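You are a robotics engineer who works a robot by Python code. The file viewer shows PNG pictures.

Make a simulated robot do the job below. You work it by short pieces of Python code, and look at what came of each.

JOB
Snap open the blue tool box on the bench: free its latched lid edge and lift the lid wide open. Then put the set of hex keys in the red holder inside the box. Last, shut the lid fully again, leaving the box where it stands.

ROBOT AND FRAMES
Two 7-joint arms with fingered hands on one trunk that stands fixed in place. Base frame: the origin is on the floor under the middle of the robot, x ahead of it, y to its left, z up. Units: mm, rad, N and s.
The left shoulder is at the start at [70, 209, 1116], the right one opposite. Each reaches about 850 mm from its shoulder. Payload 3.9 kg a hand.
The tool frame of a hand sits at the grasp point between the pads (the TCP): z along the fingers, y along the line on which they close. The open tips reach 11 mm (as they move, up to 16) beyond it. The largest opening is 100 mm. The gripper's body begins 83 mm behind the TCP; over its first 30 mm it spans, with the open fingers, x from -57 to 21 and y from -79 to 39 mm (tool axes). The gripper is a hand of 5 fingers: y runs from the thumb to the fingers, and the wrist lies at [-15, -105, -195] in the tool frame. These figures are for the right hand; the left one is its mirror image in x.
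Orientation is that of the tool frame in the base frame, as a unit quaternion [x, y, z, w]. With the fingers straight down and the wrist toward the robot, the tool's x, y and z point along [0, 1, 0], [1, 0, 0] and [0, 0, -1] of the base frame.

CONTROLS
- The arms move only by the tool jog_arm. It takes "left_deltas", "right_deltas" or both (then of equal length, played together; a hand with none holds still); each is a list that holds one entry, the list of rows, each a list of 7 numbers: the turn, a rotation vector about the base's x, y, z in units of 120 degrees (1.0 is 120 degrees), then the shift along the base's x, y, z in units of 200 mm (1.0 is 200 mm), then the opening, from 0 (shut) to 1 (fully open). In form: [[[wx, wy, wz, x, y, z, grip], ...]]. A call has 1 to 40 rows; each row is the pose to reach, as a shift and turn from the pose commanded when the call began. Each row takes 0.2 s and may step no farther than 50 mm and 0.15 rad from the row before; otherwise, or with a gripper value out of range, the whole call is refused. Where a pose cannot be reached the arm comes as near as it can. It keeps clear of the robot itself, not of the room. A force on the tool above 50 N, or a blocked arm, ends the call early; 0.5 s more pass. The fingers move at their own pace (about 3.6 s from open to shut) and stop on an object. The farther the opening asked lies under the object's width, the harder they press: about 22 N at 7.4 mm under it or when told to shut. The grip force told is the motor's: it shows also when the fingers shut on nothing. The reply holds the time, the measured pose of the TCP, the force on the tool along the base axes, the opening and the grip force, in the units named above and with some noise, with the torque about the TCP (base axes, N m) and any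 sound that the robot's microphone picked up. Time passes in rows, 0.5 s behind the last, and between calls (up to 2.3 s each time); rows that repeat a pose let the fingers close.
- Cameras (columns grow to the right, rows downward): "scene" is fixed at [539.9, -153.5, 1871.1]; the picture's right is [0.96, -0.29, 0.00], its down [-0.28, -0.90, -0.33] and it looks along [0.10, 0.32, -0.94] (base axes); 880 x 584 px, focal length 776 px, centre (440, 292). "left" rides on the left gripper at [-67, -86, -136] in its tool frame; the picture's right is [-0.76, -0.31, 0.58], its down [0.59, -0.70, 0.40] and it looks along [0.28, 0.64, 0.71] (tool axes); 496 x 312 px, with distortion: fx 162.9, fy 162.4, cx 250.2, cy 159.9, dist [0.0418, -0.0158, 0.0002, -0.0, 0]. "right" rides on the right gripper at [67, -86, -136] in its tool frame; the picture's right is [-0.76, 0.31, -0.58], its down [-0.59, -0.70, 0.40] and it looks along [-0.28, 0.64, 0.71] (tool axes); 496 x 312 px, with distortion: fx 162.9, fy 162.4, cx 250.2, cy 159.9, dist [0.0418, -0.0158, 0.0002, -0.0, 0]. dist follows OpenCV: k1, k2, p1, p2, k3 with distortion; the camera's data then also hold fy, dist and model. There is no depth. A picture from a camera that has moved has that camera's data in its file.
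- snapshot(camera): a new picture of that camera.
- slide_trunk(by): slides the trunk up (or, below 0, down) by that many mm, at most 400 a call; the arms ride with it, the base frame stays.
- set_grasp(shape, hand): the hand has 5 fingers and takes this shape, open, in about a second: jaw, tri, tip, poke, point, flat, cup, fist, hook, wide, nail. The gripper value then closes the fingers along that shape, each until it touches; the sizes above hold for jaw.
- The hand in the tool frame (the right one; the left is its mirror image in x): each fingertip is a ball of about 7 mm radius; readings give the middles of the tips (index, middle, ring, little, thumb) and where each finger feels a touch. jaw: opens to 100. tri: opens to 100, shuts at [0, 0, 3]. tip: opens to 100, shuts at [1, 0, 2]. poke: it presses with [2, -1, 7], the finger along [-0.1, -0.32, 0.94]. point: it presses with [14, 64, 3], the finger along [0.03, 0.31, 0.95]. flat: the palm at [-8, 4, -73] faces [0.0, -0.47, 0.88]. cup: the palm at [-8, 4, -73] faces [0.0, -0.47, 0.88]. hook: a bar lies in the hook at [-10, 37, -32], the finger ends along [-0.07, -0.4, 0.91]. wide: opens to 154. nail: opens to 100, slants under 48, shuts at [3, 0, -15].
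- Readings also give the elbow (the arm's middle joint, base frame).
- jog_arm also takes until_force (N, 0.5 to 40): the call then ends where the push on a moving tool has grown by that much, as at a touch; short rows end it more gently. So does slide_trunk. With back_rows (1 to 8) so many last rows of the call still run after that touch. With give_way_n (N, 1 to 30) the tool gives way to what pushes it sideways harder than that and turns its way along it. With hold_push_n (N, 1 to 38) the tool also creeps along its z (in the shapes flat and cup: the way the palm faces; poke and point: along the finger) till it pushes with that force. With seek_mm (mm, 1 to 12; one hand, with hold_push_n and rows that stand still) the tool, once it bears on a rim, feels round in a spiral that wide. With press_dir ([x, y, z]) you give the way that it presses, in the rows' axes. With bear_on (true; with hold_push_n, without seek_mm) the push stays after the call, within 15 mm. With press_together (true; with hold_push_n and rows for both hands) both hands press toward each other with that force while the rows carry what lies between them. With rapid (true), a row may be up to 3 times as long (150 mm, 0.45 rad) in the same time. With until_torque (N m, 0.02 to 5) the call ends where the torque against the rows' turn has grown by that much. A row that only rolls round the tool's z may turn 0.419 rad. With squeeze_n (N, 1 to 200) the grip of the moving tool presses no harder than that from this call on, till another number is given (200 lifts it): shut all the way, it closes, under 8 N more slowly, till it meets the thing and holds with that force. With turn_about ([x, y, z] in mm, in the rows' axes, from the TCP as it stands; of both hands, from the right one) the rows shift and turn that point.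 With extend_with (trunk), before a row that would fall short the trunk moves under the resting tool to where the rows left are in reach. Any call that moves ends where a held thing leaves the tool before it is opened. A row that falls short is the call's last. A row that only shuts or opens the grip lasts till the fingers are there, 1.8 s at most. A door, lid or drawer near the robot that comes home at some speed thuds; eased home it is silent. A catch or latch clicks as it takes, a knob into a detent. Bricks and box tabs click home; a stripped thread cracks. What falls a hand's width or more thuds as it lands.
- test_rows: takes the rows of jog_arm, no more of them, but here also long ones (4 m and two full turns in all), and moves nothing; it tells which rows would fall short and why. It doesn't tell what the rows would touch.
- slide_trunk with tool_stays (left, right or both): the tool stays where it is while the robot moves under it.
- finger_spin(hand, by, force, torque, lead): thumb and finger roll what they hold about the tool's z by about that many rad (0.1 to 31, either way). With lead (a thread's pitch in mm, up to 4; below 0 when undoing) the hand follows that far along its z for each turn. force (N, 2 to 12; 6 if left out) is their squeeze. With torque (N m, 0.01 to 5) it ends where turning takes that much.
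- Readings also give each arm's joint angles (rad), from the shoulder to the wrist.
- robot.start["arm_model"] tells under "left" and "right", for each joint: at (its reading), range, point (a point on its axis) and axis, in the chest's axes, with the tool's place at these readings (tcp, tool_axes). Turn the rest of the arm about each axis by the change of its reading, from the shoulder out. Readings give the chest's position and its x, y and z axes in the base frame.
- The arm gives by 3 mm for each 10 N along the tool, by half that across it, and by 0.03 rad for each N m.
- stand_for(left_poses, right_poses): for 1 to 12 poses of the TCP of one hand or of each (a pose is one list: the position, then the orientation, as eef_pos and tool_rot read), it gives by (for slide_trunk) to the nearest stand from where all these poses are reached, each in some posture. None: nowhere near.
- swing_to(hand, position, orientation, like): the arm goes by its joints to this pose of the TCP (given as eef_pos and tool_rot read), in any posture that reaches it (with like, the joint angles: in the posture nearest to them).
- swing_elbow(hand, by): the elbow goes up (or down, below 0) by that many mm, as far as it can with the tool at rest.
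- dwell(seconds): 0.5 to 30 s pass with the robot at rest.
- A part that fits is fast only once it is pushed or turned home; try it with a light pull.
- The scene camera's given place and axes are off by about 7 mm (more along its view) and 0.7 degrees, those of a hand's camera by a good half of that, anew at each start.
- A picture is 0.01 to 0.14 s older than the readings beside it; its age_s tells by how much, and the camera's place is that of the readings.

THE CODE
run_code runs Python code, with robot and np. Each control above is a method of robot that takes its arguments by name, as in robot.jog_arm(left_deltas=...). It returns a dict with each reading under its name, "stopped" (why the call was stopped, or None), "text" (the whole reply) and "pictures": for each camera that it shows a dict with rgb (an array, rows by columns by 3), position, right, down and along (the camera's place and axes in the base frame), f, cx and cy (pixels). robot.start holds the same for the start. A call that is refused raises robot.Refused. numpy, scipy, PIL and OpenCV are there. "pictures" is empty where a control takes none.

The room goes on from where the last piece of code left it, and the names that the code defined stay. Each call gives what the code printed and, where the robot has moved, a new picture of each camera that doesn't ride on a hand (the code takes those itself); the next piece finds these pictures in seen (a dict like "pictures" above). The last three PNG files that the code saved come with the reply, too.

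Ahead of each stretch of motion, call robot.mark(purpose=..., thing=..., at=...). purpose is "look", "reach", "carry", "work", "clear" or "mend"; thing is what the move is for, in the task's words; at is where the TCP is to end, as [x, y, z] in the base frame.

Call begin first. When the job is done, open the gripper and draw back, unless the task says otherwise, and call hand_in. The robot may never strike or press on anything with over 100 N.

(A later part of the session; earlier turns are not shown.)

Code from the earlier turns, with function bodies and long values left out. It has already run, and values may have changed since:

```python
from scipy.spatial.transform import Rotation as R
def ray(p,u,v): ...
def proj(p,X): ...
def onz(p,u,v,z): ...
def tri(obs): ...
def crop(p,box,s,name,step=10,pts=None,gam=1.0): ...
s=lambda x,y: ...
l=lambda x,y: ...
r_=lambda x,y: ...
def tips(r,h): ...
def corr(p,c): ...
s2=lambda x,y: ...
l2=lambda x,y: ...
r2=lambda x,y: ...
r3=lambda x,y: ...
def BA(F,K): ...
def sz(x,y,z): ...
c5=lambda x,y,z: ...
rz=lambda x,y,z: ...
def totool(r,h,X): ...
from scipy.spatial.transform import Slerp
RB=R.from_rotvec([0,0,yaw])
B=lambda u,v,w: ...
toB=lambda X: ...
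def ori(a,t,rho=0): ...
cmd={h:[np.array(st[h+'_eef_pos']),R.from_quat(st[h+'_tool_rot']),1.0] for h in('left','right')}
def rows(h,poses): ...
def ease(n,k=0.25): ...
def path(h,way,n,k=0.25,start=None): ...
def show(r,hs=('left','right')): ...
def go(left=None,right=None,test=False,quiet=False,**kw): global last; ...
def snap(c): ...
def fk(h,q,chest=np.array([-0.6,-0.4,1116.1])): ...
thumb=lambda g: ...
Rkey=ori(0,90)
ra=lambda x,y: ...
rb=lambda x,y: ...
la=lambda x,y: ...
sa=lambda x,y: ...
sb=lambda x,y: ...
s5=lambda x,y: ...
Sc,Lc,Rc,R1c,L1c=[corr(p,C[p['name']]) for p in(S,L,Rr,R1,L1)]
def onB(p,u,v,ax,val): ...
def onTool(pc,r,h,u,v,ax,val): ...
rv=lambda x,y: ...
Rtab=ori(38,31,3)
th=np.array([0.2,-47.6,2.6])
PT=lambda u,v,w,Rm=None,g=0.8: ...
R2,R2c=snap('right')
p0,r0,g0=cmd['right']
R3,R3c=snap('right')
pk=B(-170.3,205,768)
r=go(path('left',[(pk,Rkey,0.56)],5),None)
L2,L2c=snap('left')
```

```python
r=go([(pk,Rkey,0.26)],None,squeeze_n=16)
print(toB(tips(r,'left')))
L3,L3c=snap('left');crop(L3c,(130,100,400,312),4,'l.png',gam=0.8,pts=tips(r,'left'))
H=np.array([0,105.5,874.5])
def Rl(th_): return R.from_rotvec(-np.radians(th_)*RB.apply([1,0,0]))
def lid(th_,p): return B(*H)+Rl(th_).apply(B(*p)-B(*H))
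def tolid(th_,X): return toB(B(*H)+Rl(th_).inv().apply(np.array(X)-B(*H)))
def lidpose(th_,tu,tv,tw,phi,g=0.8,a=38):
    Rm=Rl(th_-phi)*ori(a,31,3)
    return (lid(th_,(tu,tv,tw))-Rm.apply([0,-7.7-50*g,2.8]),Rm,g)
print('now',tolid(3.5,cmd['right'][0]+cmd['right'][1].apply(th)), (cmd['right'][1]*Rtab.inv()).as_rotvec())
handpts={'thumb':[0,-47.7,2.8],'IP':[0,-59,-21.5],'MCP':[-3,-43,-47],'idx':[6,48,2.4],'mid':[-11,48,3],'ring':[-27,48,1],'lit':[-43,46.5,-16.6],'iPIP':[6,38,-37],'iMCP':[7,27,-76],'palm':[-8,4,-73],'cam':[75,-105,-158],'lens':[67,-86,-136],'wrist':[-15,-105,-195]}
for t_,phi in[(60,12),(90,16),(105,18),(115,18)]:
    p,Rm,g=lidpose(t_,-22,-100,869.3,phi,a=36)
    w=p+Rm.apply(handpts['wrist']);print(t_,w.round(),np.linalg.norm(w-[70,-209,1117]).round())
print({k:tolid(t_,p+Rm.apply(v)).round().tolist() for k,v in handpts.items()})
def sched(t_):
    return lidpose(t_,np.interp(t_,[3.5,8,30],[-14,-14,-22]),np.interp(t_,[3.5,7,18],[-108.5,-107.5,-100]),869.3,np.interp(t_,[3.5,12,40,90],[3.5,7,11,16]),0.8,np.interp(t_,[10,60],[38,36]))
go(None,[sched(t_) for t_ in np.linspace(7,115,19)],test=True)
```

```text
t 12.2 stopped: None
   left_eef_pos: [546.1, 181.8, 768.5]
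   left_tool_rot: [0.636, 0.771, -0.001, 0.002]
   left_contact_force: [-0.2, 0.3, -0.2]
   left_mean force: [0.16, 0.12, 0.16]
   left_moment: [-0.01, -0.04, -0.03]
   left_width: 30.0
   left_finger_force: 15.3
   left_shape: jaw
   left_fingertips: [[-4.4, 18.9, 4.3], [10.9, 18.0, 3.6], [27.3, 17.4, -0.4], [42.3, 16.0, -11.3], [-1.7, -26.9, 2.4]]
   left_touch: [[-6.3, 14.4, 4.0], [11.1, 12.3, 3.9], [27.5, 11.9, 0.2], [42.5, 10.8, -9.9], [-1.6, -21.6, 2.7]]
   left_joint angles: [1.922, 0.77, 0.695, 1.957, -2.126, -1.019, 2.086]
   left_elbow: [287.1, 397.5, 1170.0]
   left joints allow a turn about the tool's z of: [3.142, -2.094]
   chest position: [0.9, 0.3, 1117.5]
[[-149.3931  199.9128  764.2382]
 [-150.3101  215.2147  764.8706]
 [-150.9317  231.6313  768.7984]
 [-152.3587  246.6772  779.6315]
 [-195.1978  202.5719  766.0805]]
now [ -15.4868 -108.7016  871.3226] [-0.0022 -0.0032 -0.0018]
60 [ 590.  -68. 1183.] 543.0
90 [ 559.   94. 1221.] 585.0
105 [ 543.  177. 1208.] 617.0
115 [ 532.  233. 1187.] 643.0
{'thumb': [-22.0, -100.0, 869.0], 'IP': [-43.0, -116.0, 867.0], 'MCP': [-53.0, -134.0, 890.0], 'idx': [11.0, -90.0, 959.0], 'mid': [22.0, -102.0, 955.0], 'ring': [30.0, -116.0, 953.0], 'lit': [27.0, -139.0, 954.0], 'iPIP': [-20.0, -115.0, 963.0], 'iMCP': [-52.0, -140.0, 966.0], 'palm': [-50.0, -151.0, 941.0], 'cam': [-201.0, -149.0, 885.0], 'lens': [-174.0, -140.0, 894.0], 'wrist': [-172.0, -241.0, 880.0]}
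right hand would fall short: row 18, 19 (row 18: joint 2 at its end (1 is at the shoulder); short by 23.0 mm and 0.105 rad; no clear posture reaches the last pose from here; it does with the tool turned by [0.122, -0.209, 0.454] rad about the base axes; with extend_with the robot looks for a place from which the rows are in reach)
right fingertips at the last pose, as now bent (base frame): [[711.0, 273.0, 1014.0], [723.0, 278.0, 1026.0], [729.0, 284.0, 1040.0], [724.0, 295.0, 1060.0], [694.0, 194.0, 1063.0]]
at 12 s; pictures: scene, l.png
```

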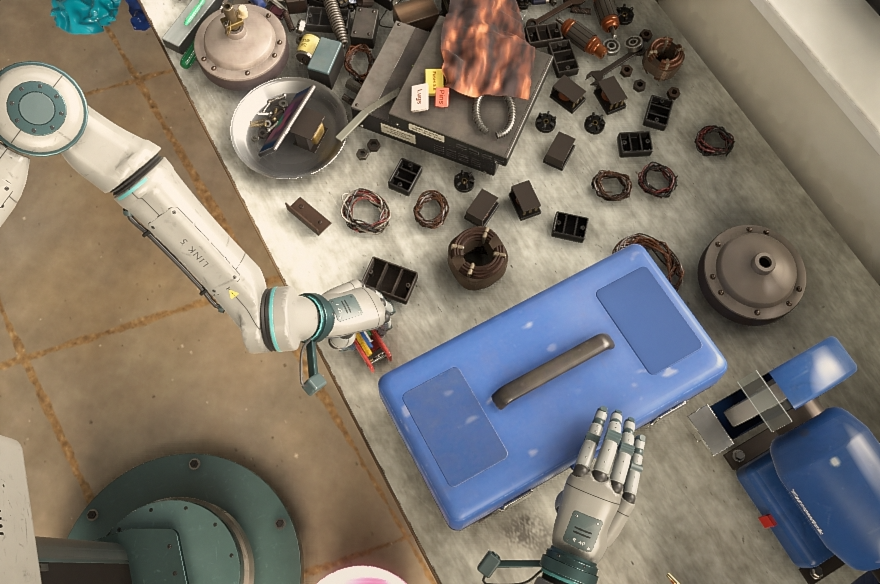

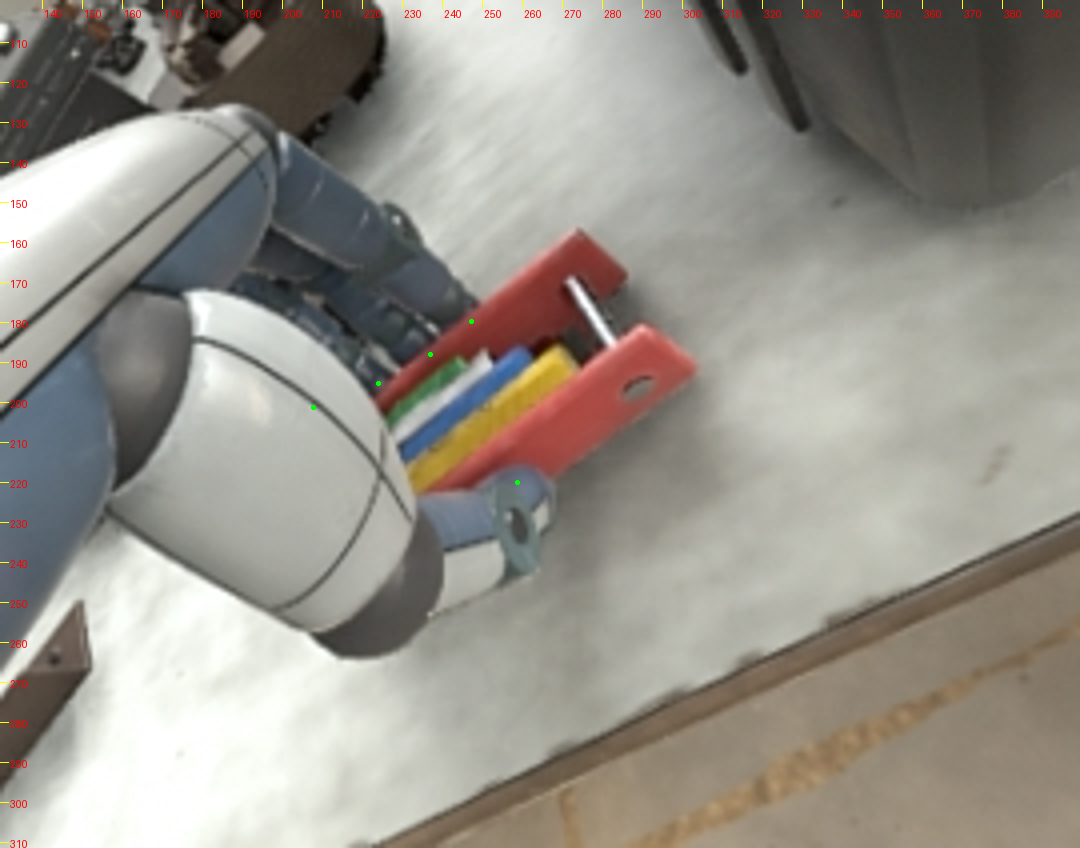

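```python
Rrel0=Rl(3.5).inv()*cmd['right'][1]
Rrel1=ori(36,29,-3)
Rrel2=ori(27,8,7)
sl=Slerp([0,1,2],R.concatenate([Rrel0,Rrel1,Rrel2]))
sm=lambda x:(lambda t:t*t*(3-2*t))(np.clip(x,0,1))
def sched(t_,dw=0):
    k=sm((t_-3.5)/26.5)+sm((t_-30)/70)
    g=0.8-0.14*np.clip((t_-20)/35,0,1)
    Rm=Rl(t_)*sl(k)
    tu=-15.5-6.5*sm((t_-8)/30); tv=-108.7+8.7*sm((t_-6)/12); tw=871.3-1.5*sm((t_-6)/12)+dw
    return (lid(t_,(tu,tv,tw))-Rm.apply([0,-7.7-50*g,2.8]),Rm,g)
def hp(g):
    d=dict(handpts);e=50*(0.8-g)
    for k in('thumb','IP'): d[k]=np.array(d[k])+[0,e,0]
    d['MCP']=np.array(d['MCP'])+[0,e*.5,0]
    for k in('idx','mid','ring','lit'): d[k]=np.array(d[k])-[0,e,0]
    d['iPIP']=np.array(d['iPIP'])-[0,e*.5,0]
    return d
for t_ in(3.5,10,20,40,55,70,85,100,115):
    p,Rm,g=sched(t_);w=p+Rm.apply(handpts['wrist'])
    print(t_,w.round(),np.linalg.norm(w-[70,-209,1117]).round(),{k:tolid(t_,p+Rm.apply(v)).round().astype(int).tolist() for k,v in hp(g).items()})
go(None,[sched(t_) for t_ in np.linspace(7,121,20)],test=True)
```

```text
3.5 [ 638. -258.  938.] 597.0 {'thumb': [-15, -109, 871], 'IP': [-36, -126, 873], 'MCP': [-46, -137, 899], 'idx': [16, -75, 955], 'mid': [27, -88, 955], 'ring': [36, -101, 956], 'lit': [34, -124, 963], 'iPIP': [-14, -100, 966], 'iMCP': [-46, -124, 975], 'palm': [-43, -141, 953], 'cam': [-193, -158, 898], 'lens': [-166, -146, 904], 'wrist': [-161, -248, 916]}
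10 [ 634. -245.  976.] 582.0 {'thumb': [-16, -106, 871], 'IP': [-36, -123, 873], 'MCP': [-46, -135, 899], 'idx': [17, -74, 955], 'mid': [28, -86, 955], 'ring': [36, -100, 955], 'lit': [34, -123, 963], 'iPIP': [-14, -98, 965], 'iMCP': [-45, -122, 974], 'palm': [-43, -139, 953], 'cam': [-194, -153, 899], 'lens': [-167, -142, 905], 'wrist': [-163, -244, 916]}
20 [ 620. -213. 1028.] 557.0 {'thumb': [-18, -100, 870], 'IP': [-39, -116, 872], 'MCP': [-49, -127, 898], 'idx': [17, -70, 954], 'mid': [28, -84, 953], 'ring': [36, -98, 954], 'lit': [32, -120, 960], 'iPIP': [-14, -94, 964], 'iMCP': [-47, -116, 973], 'palm': [-45, -133, 951], 'cam': [-198, -139, 900], 'lens': [-170, -129, 905], 'wrist': [-170, -232, 915]}
40 [ 597. -148. 1114.] 530.0 {'thumb': [-22, -100, 870], 'IP': [-44, -115, 871], 'MCP': [-55, -127, 895], 'idx': [10, -74, 948], 'mid': [20, -88, 947], 'ring': [27, -102, 947], 'lit': [23, -125, 953], 'iPIP': [-22, -96, 959], 'iMCP': [-54, -118, 969], 'palm': [-53, -134, 947], 'cam': [-205, -135, 894], 'lens': [-177, -126, 900], 'wrist': [-181, -228, 908]}
55 [ 580.  -94. 1153.] 524.0 {'thumb': [-22, -100, 870], 'IP': [-44, -115, 869], 'MCP': [-58, -127, 890], 'idx': [1, -77, 945], 'mid': [11, -91, 945], 'ring': [18, -106, 946], 'lit': [12, -128, 951], 'iPIP': [-32, -98, 955], 'iMCP': [-65, -119, 963], 'palm': [-62, -135, 941], 'cam': [-208, -131, 873], 'lens': [-181, -123, 882], 'wrist': [-188, -225, 888]}
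70 [ 564.  -38. 1177.] 526.0 {'thumb': [-22, -100, 870], 'IP': [-45, -114, 866], 'MCP': [-62, -126, 885], 'idx': [-8, -79, 948], 'mid': [1, -93, 949], 'ring': [8, -108, 950], 'lit': [1, -130, 955], 'iPIP': [-42, -99, 953], 'iMCP': [-77, -119, 956], 'palm': [-71, -134, 935], 'cam': [-208, -125, 849], 'lens': [-181, -118, 862], 'wrist': [-192, -220, 865]}
85 [ 551.   23. 1191.] 539.0 {'thumb': [-22, -100, 870], 'IP': [-44, -113, 863], 'MCP': [-64, -125, 880], 'idx': [-16, -80, 949], 'mid': [-7, -95, 951], 'ring': [-1, -110, 953], 'lit': [-9, -132, 956], 'iPIP': [-51, -100, 950], 'iMCP': [-86, -118, 950], 'palm': [-79, -134, 928], 'cam': [-205, -120, 829], 'lens': [-180, -113, 844], 'wrist': [-194, -215, 845]}
100 [ 536.   97. 1195.] 563.0 {'thumb': [-22, -100, 870], 'IP': [-44, -113, 862], 'MCP': [-64, -125, 878], 'idx': [-20, -81, 949], 'mid': [-11, -96, 951], 'ring': [-5, -110, 954], 'lit': [-14, -133, 957], 'iPIP': [-55, -100, 949], 'iMCP': [-90, -118, 946], 'palm': [-82, -133, 925], 'cam': [-203, -118, 820], 'lens': [-179, -111, 837], 'wrist': [-194, -213, 836]}
115 [ 521.  178. 1180.] 597.0 {'thumb': [-22, -100, 870], 'IP': [-44, -113, 862], 'MCP': [-64, -125, 878], 'idx': [-20, -81, 949], 'mid': [-11, -96, 951], 'ring': [-5, -110, 954], 'lit': [-14, -133, 957], 'iPIP': [-55, -100, 949], 'iMCP': [-90, -118, 946], 'palm': [-82, -133, 925], 'cam': [-203, -118, 820], 'lens': [-179, -111, 837], 'wrist': [-194, -213, 836]}
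right hand would fall short: row 20 (row 20: the arm would meet the robot's body; short by 21.0 mm and 0.105 rad; no clear posture reaches the last pose from here; it does with the tool turned by [0.017, -0.192, 0.175] rad about the base axes; with extend_with the robot looks for a place from which the rows are in reach)
right fingertips at the last pose, as now bent (base frame): [[680.0, 276.0, 992.0], [688.0, 287.0, 1003.0], [691.0, 297.0, 1015.0], [680.0, 310.0, 1032.0], [690.0, 208.0, 1057.0]]
at 12 s; pictures: scene
```

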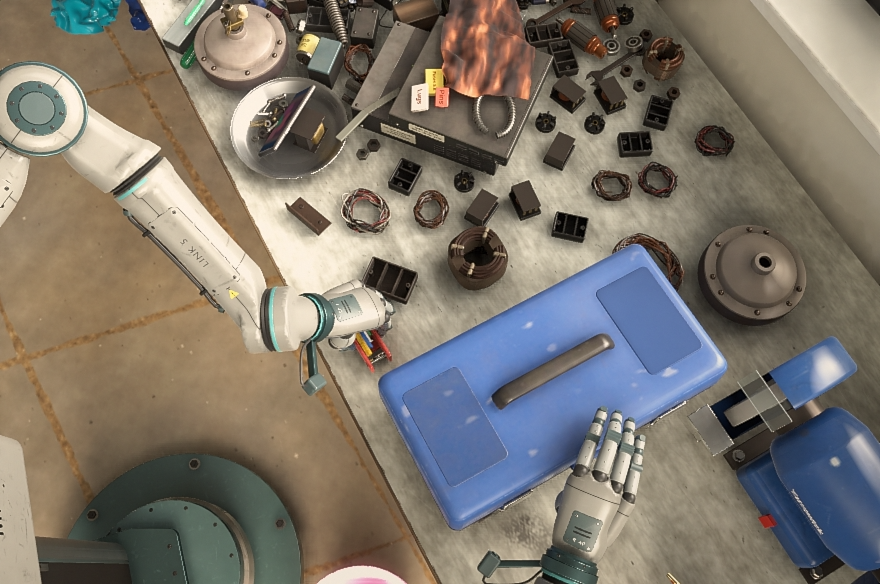

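```python
def sched(t_,dw=0):
    k=sm((t_-3.5)/26.5)+sm((t_-30)/70)
    g=0.8-0.19*np.clip((t_-20)/42,0,1)
    Rm=Rl(t_)*sl(k)
    tu=-15.5-6.5*sm((t_-8)/30); tv=-108.7+8.7*sm((t_-6)/12); tw=871.3-1.5*sm((t_-6)/12)+dw
    return (lid(t_,(tu,tv,tw))-Rm.apply([0,-7.7-50*g,2.8]),Rm,g)
pw=B(-268,200,818)
pl=path('left',[(B(-178,205,792),Rkey,0.26),(pw,Rkey,0.26)],7)
t=go(pl,None,test=True)
if t['text'].startswith('every'):
    robot.mark(purpose='carry',thing='set of hex keys in the red holder',at=[float(x) for x in pw])
    r=go(pl,None)
    if r['stopped'] is None and r['left_width']>25:
        ang=[5,7.5,10.5,14,18,22.5,27.5,32.5,37.5,42.5,47.5,52,56,59.5,62]
        robot.mark(purpose='work',thing='lid of the blue tool box',at=[float(x) for x in sched(100)[0]])
        r=go(None,[sched(a) for a in ang]);r4=r
        print([tolid(62,x).round(1) for x in tips(r,'right')])
        R4,R4c=snap('right');S4,S4c=snap('scene')
        lp=[(-33,-110,876),(35,-110,876),(-33,-110,883),(-91.4,-109.1,895.5),(-129.8,-109.4,895),(-91.4,-109.1,876),(-129.8,-109.4,876),(94.6,-109.3,895),(132.6,-109.1,895),(-195,-101,876),(197,-101,876)]
        crop(R4c,(0,0,496,312),3,'r.png',step=20,gam=0.8,pts=[lid(62,p) for p in lp])
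        crop(S4c,(300,150,780,560),3,'a.png',step=20,gam=0.8,pts=[lid(62,p) for p in lp]+[B(u,v,875) for u in(-198,200) for v in(-101,101)])
```

```text
every row is in reach
left fingertips at the last pose, as now bent (base frame): [[470.0, 157.0, 814.0], [466.0, 173.0, 814.0], [463.0, 188.0, 818.0], [458.0, 203.0, 829.0], [424.0, 152.0, 816.0]]
t 14.1 stopped: None
   left_eef_pos: [450.4, 158.6, 818.8]
   left_tool_rot: [0.636, 0.771, -0.001, 0.002]
   left_contact_force: [-0.1, -0.1, -1.5]
   left_moment: [0.0, -0.03, -0.02]
   left_width: 28.3
   left_finger_force: 9.8
   left_shape: jaw
   left_fingertips: [[-6.3, 19.0, 4.8], [10.9, 18.0, 3.6], [27.3, 17.4, -0.4], [42.4, 14.9, -10.8], [-0.5, -28.0, 2.5]]
   left_touch: [[-6.5, 14.3, 3.8], [10.3, 13.3, 3.6], [26.4, 12.2, 0.5], [42.5, 11.5, -6.8], [-0.4, -22.1, 2.1]]
   left_joint angles: [2.096, 0.906, 0.672, 2.356, -2.046, -1.309, 2.265]
   left_elbow: [247.0, 423.0, 1191.1]
   left joints allow a turn about the tool's z of: [0.873, -0.698]
   chest position: [0.6, -0.4, 1115.5]
t 17.6 stopped: None
   right_eef_pos: [729.7, 51.1, 1066.0]
   right_tool_rot: [0.101, 0.887, 0.096, 0.44]
   right_contact_force: [0.3, -0.2, -0.3]
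   right_moment: [0.03, -0.02, 0.01]
   right_width: 57.1
   right_finger_force: 0.0
   right_shape: jaw
   right_fingertips: [[6.6, 36.0, 4.1], [-10.7, 38.3, 3.9], [-26.5, 36.6, 1.3], [-43.0, 34.2, -13.8], [0.4, -36.7, 2.8]]
   right_touch: [[6.0, 30.1, 6.1], -, -, -, [-1.1, -30.4, 1.9]]
   right_joint angles: [2.162, 0.293, 0.833, 1.367, 0.997, -0.014, -2.794]
   right_elbow: [313.8, -269.0, 1257.1]
   right joints allow a turn about the tool's z of: [3.142, -1.396]
   chest position: [0.3, -0.1, 1115.5]
[array([ -3.1, -78.7, 939.9]), array([  6.6, -93. , 942.6]), array([  12.5, -108. ,  942.4]), array([   8.5, -129.9,  945.8]), array([-20.8, -99.6, 872.2])]
at 18 s; pictures: scene, r.png, a.png
```

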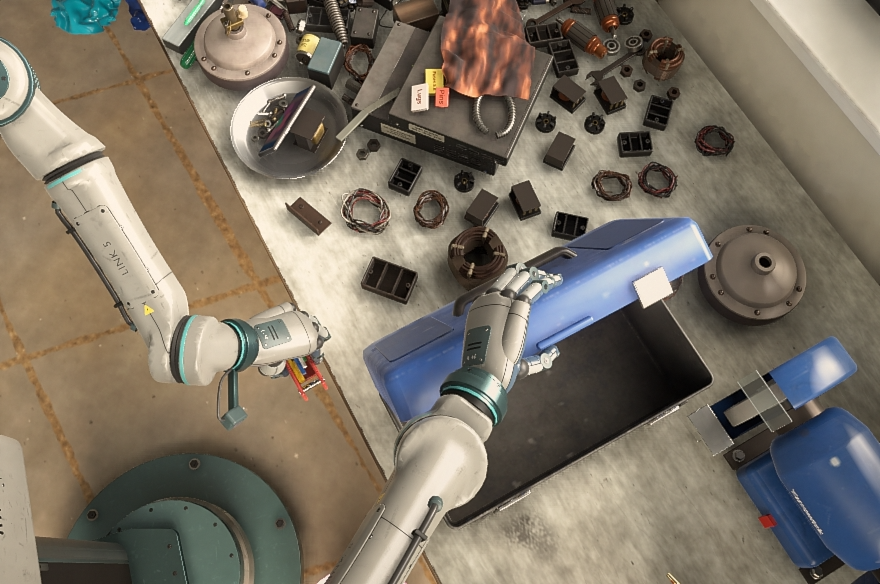

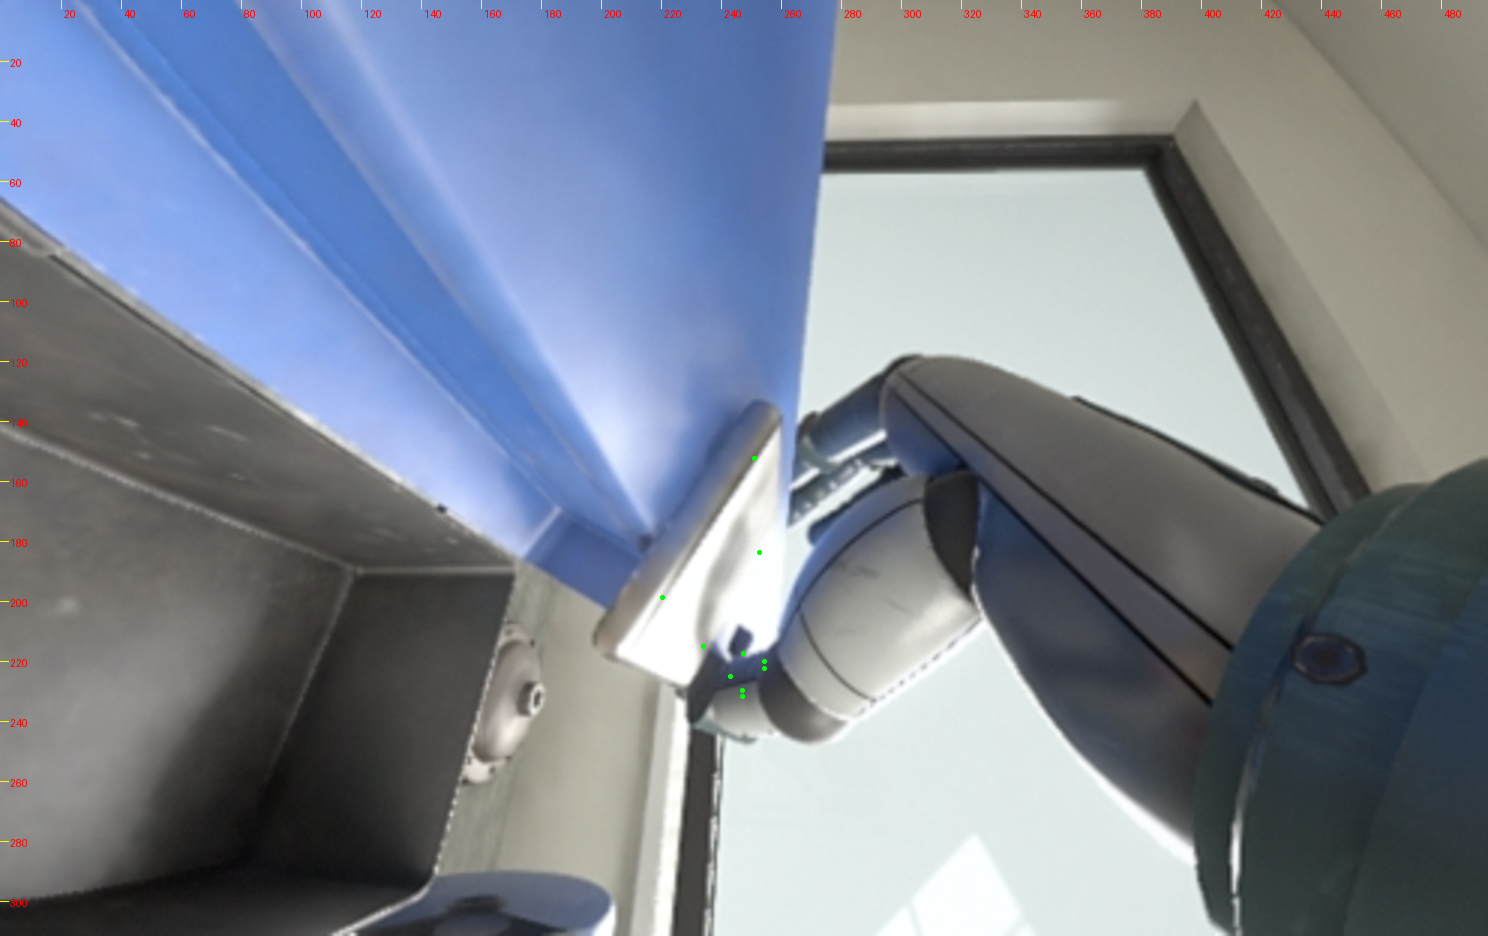

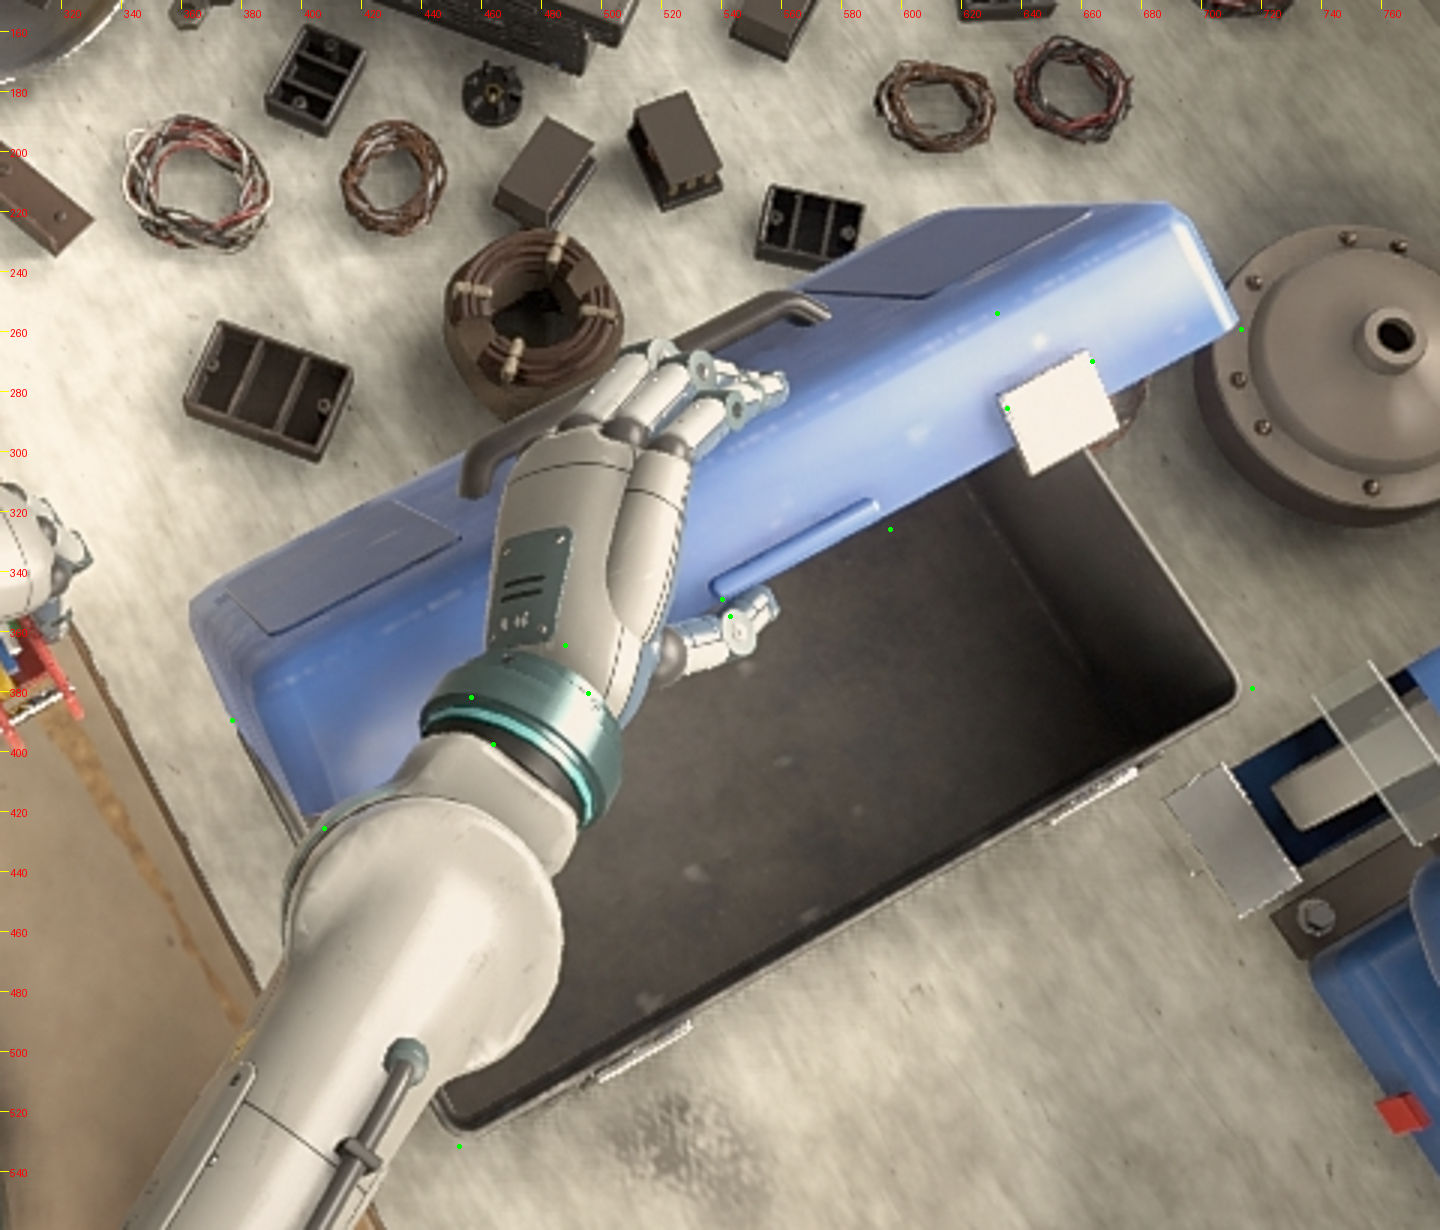

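```python
def sched2(t_,g=0.65,dw=0,dv=0):
    k=sm((t_-3.5)/26.5)+sm((t_-30)/70)
    Rm=Rl(t_)*sl(k)
    tu=-15.5-6.5*sm((t_-8)/30); tv=-108.7+8.7*sm((t_-6)/12)+dv; tw=871.3-1.5*sm((t_-6)/12)+dw
    return (lid(t_,(tu,tv,tw))-Rm.apply([0,-7.7-50*g,2.8]),Rm,g)
robot.mark(purpose='work',thing='lid of the blue tool box',at=[float(x) for x in sched2(105)[0]])
r=go(None,[sched2(a) for a in(64.5,68.5,73,77.5,81.5,84.5,86.5)])
if r['stopped'] is None and np.linalg.norm(r['right_contact_force'])<3:
    r=go(None,[sched2(a) for a in np.arange(89,114,3)],until_force=3)
r5=r
tb=toB(tips(r,'right')[4]);th5=np.degrees(np.arctan2(tb[2]-H[2],-(tb[1]-H[1])))+1.3;print('angle',th5,tb)
R5,R5c=snap('right');S5,S5c=snap('scene');L5,L5c=snap('left')
crop(R5c,(0,0,496,312),2.5,'r.png',step=20,gam=0.8,pts=[lid(th5,p) for p in lp])
crop(L5c,(0,0,496,312),2.5,'l.png',step=20,gam=0.8)
crop(S5c,(200,50,780,560),2.4,'a.png',step=20,gam=0.8,pts=[lid(th5,p) for p in lp]+[B(u,v,875) for u in(-198,200) for v in(-101,101)])
```

```text
t 19.6 stopped: None
   right_eef_pos: [706.9, 135.8, 1076.5]
   right_tool_rot: [-0.064, 0.856, -0.029, 0.512]
   right_contact_force: [0.3, 1.0, 1.4]
   right_moment: [0.02, 0.03, -0.06]
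   right_width: 63.9
   right_finger_force: 0.1
   right_shape: jaw
   right_fingertips: [[6.7, 38.7, 4.5], [-11.0, 40.2, 3.8], [-26.5, 39.0, 0.7], [-42.8, 39.3, -14.7], [0.2, -38.9, 3.2]]
   right_touch: [[6.6, 28.6, -14.7], -, -, -, -]
   right_joint angles: [2.377, -0.162, 0.539, 1.251, 0.869, -0.15, -2.484]
   right_elbow: [282.2, -146.3, 1302.4]
   right joints allow a turn about the tool's z of: [2.618, 0.0]
   chest position: [0.2, -0.3, 1115.8]
t 26.0 stopped: None
   right_eef_pos: [688.0, 220.7, 1044.8]
   right_tool_rot: [-0.193, 0.803, -0.207, 0.524]
   right_contact_force: [0.6, -0.6, 0.5]
   right_moment: [0.01, -0.02, 0.03]
   right_width: 65.2
   right_finger_force: 0.1
   right_shape: jaw
   right_fingertips: [[6.7, 38.7, 4.5], [-11.0, 40.2, 3.8], [-26.5, 39.0, 0.7], [-43.3, 39.4, -14.2], [-0.3, -40.1, 3.8]]
   right_touch: [-, -, -, -, [-2.2, -35.0, 0.6]]
   right_joint angles: [2.021, -0.3, 1.038, 0.864, -1.215, -0.745, -0.857]
   right_elbow: [316.7, -99.3, 1221.1]
   right joints allow a turn about the tool's z of: [0.175, -0.175]
   chest position: [0.4, -0.4, 1115.5]
angle 112.8816161775916 [ -20.8217  180.8912 1065.0951]
at 26 s; pictures: scene, r.png, l.png, a.png
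```

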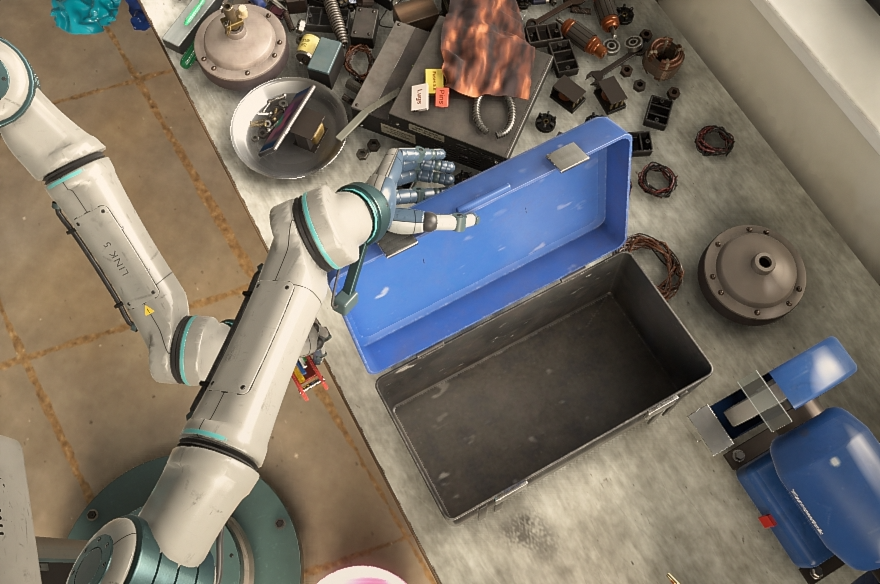

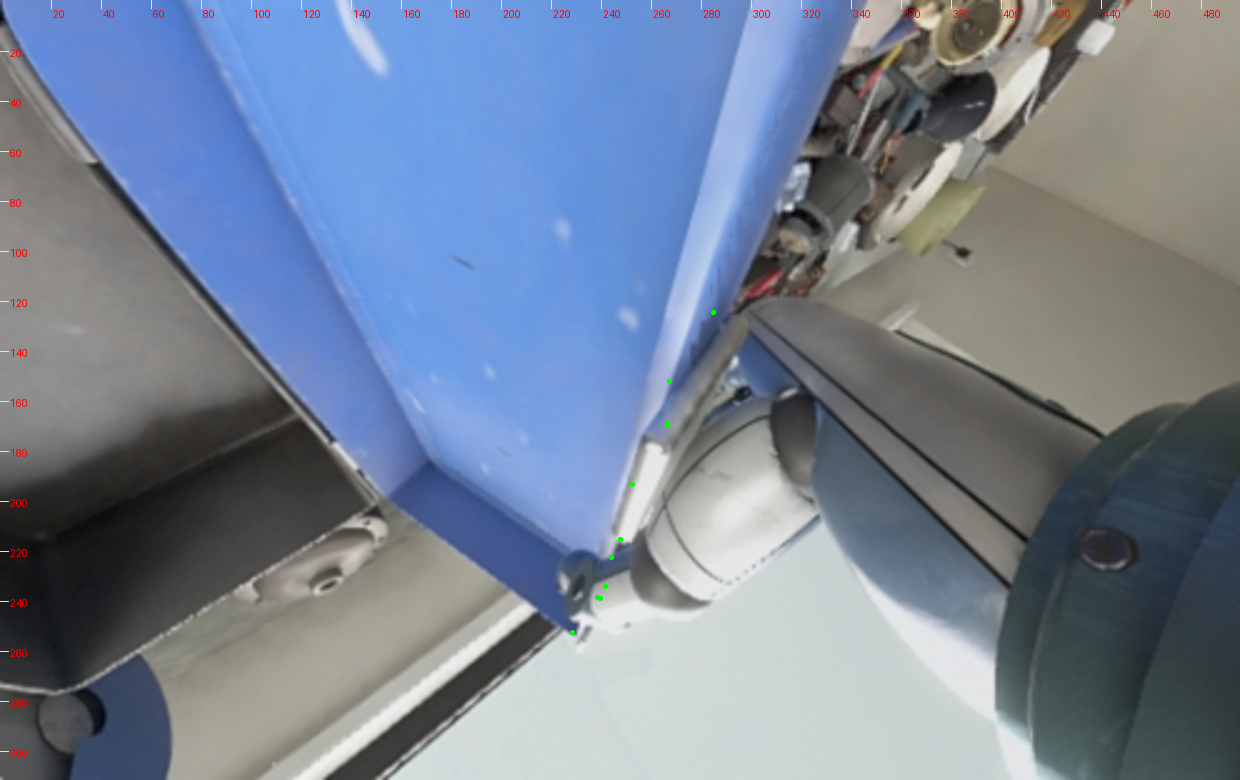

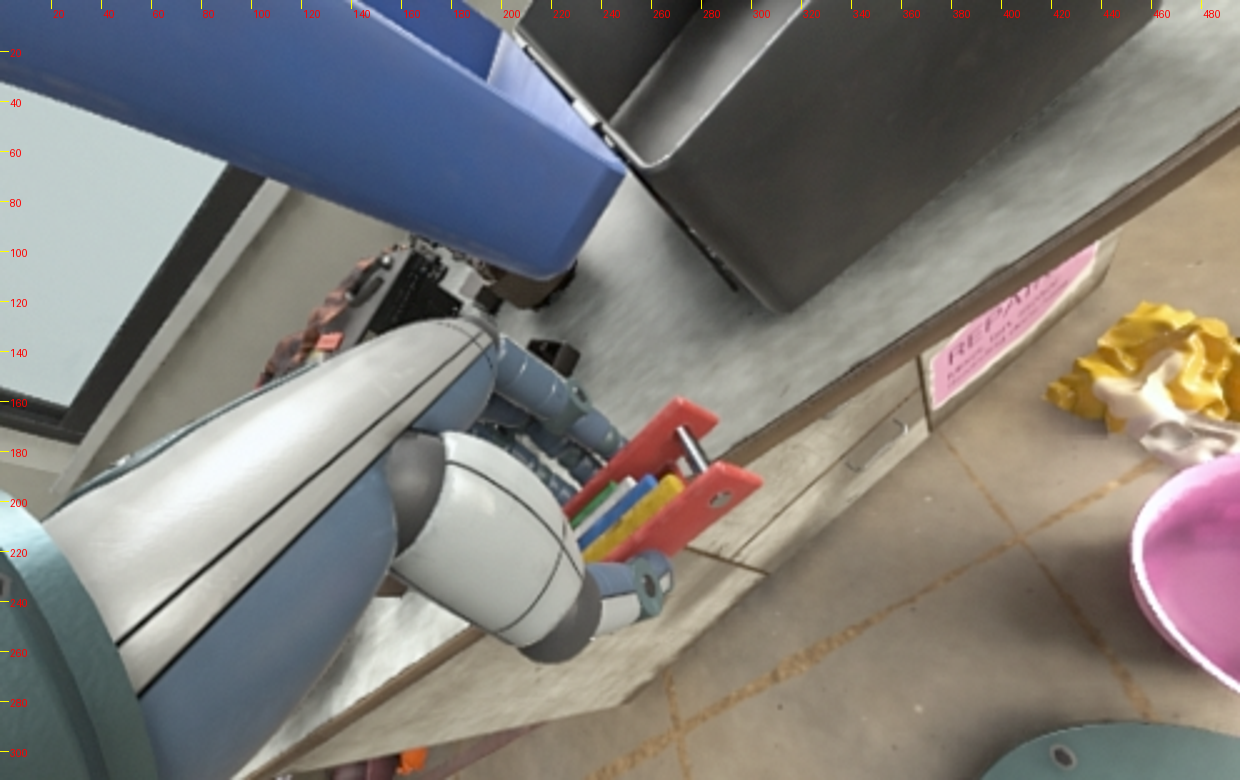

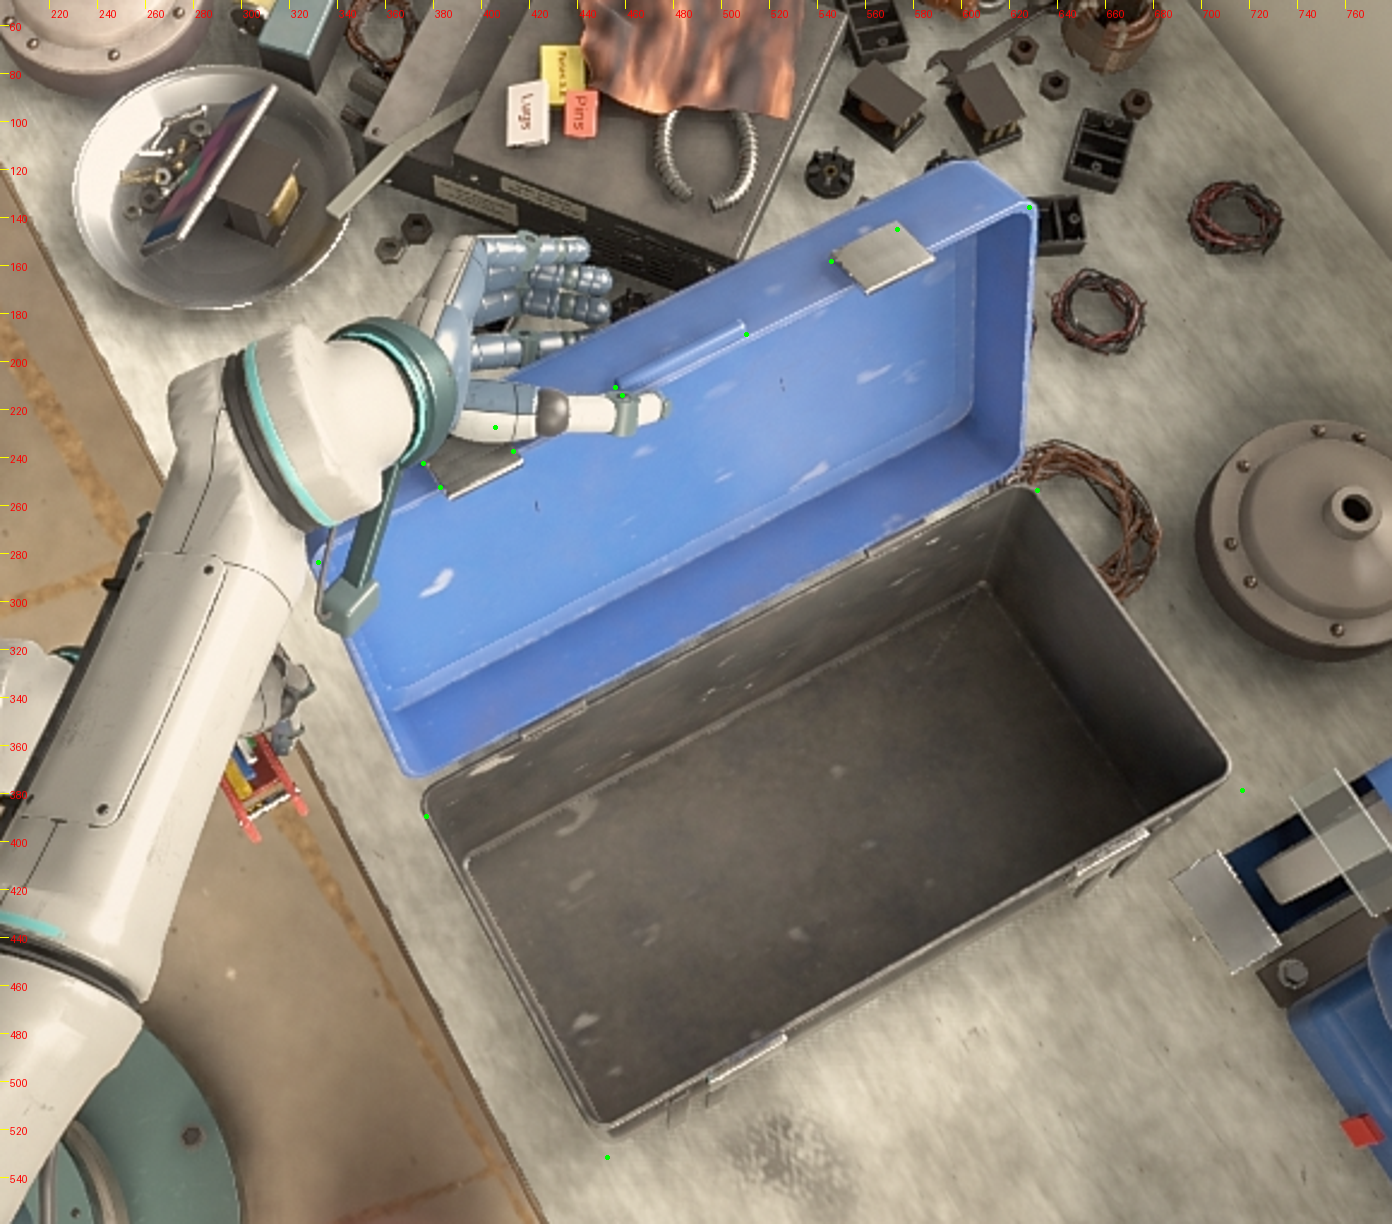

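```python
def body(al,p,piv=(0,97,750),d=(0,0,0)): return B(*piv)+Rl(al).apply(B(*p)-B(*piv))+RB.apply(d)
s4=lambda x,y:(300+x/3-.5,150+y/3-.5)
s5_=lambda x,y:(200+x/2.4-.5,50+y/2.4-.5)
pairs=[(s4(600,1079),s5_(709,1082),863),(s4(691,1024),s5_(786,1040),863),(s4(1052,822),s5_(1077,874),863),(s4(1136,771),s5_(1147,832),863),(s4(1240,690),s5_(1229,766),875),(s4(463,1131),s5_(606,1124),875)]
Pb=[toB(onz(Sc,*a,z)) for a,b,z in pairs];print(np.round(Pb))
for al in(0,3,5,6,7,8,10):
    print(al,np.round([proj(Sc,body(al,p))[0]-b for p,(a,b,z) in zip(Pb,pairs)],1).tolist())
rim=[(u,v,875) for u in np.linspace(-190,192,12) for v in(-103,103)]+[(u,v,875) for u in(-199,201) for v in np.linspace(-90,90,7)]+[(-193,v,750) for v in np.linspace(-90,90,7)]
crop(L5c,(150,0,496,200),4,'l.png',step=20,gam=0.7,pts=[body(6,p) for p in rim])
crop(S5c,(320,200,740,550),3.5,'a.png',step=20,gam=0.8,pts=[body(6,p) for p in rim])
```

```text
[[-133. -105.  863.]
 [ -88. -105.  863.]
 [  94. -107.  863.]
 [ 139. -106.  863.]
 [ 195.  -99.  875.]
 [-194.  -96.  875.]]
0 [[4.6, 8.8], [2.8, 8.0], [1.9, 9.8], [0.7, 10.3], [1.2, 10.8], [1.8, 8.6]]
3 [[2.7, 3.7], [1.2, 2.7], [1.4, 4.2], [0.4, 4.6], [0.8, 4.5], [-0.7, 3.1]]
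5 [[1.4, 0.0], [0.0, -1.0], [0.8, 0.2], [0.0, 0.6], [0.3, 0.2], [-2.5, -0.8]]
6 [[0.6, -1.9], [-0.6, -2.9], [0.5, -1.9], [-0.2, -1.5], [0.1, -2.1], [-3.5, -2.9]]
7 [[-0.1, -3.9], [-1.3, -4.9], [0.2, -4.0], [-0.5, -3.6], [-0.3, -4.4], [-4.4, -4.9]]
8 [[-0.9, -5.9], [-2.0, -7.0], [-0.2, -6.1], [-0.8, -5.8], [-0.6, -6.7], [-5.4, -7.1]]
10 [[-2.6, -10.0], [-3.5, -11.2], [-1.1, -10.5], [-1.6, -10.3], [-1.5, -11.5], [-7.5, -11.5]]
at 26 s; pictures: l.png, a.png
```

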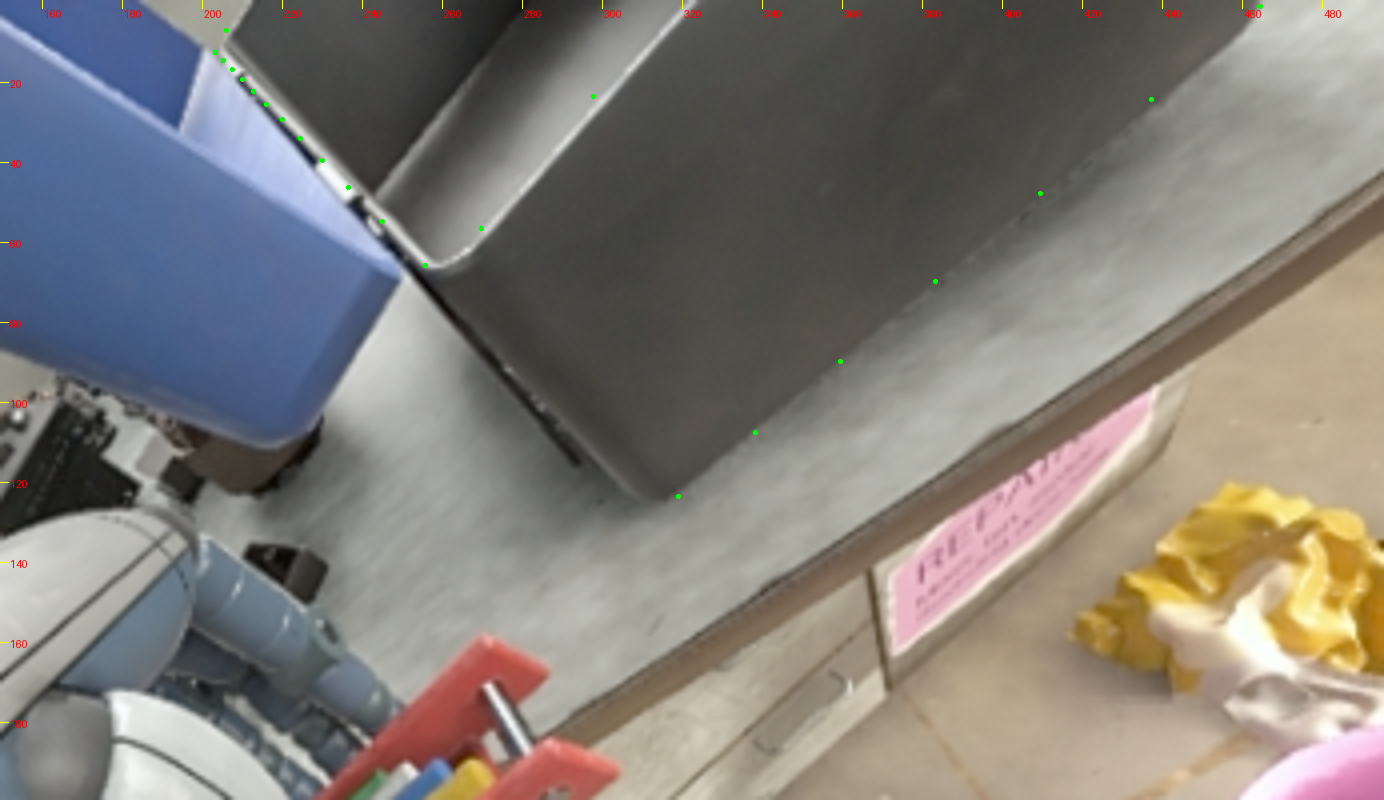

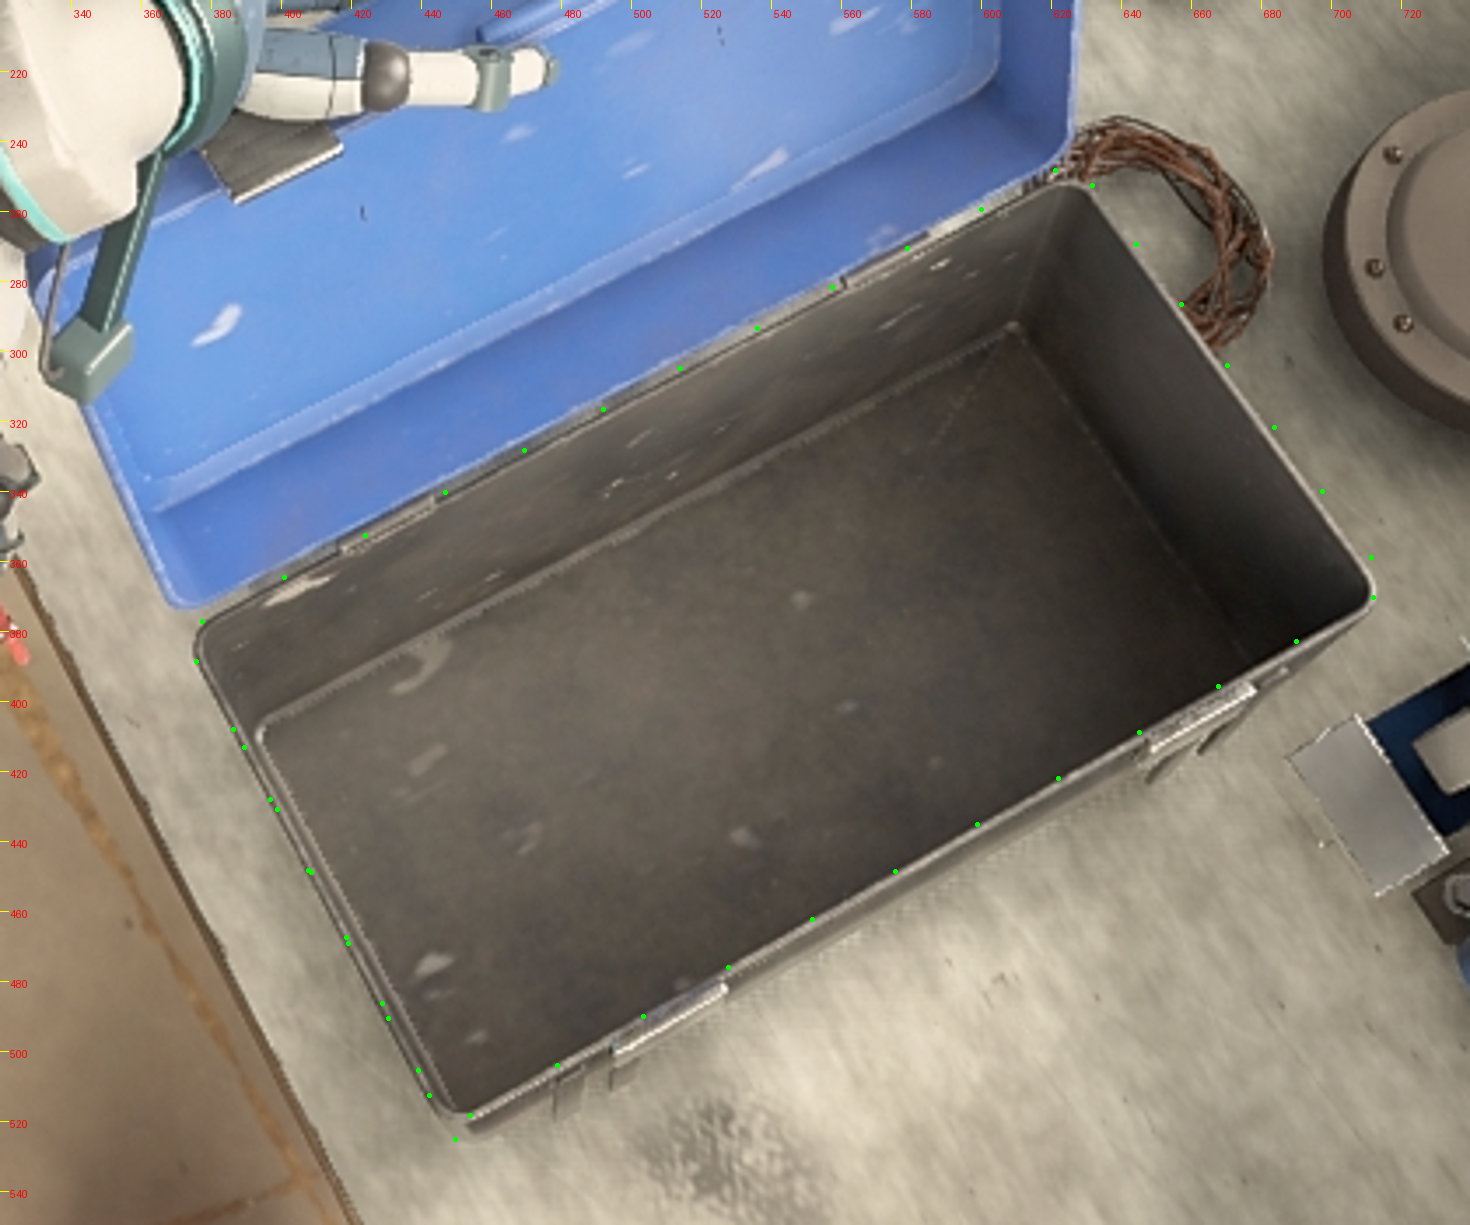

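```python
ps=[sched2(a,g) for a,g in[(111.5,.65),(109.5,.65),(107.7,.65),(106.2,.65),(105,.69),(104.1,.73),(103.5,.73)]]
robot.mark(purpose='mend',thing='blue tool box, rocked back by its lid',at=[float(x) for x in ps[-1][0]])
r=go(None,ps);r6=r
S6,S6c=snap('scene');L6,L6c=snap('left')
crop(L6c,(150,0,496,200),3,'l.png',step=20,gam=0.7,pts=[body(0,p) for p in rim])
crop(S6c,(280,100,740,550),3,'a.png',step=20,gam=0.8,pts=[body(0,p) for p in rim]+[lid(105,p) for p in lp])
```

```text
t 27.9 stopped: None
   right_eef_pos: [693.4, 196.9, 1060.1]
   right_tool_rot: [-0.154, 0.825, -0.141, 0.525]
   right_contact_force: [0.2, -0.5, -0.3]
   right_moment: [0.02, 0.01, -0.01]
   right_width: 72.7
   right_finger_force: 0.0
   right_shape: jaw
   right_fingertips: [[6.2, 43.0, 3.0], [-10.6, 42.9, 3.7], [-27.2, 44.2, 0.8], [-42.5, 43.2, -15.7], [-1.3, -43.6, 3.9]]
   right_joint angles: [2.054, -0.136, 1.063, 1.031, -1.285, -0.6, -0.791]
   right_elbow: [325.1, -145.1, 1234.3]
   right joints allow a turn about the tool's z of: [0.175, -0.524]
   chest position: [0.2, -0.3, 1115.6]
at 28 s; pictures: scene, l.png, a.png
```

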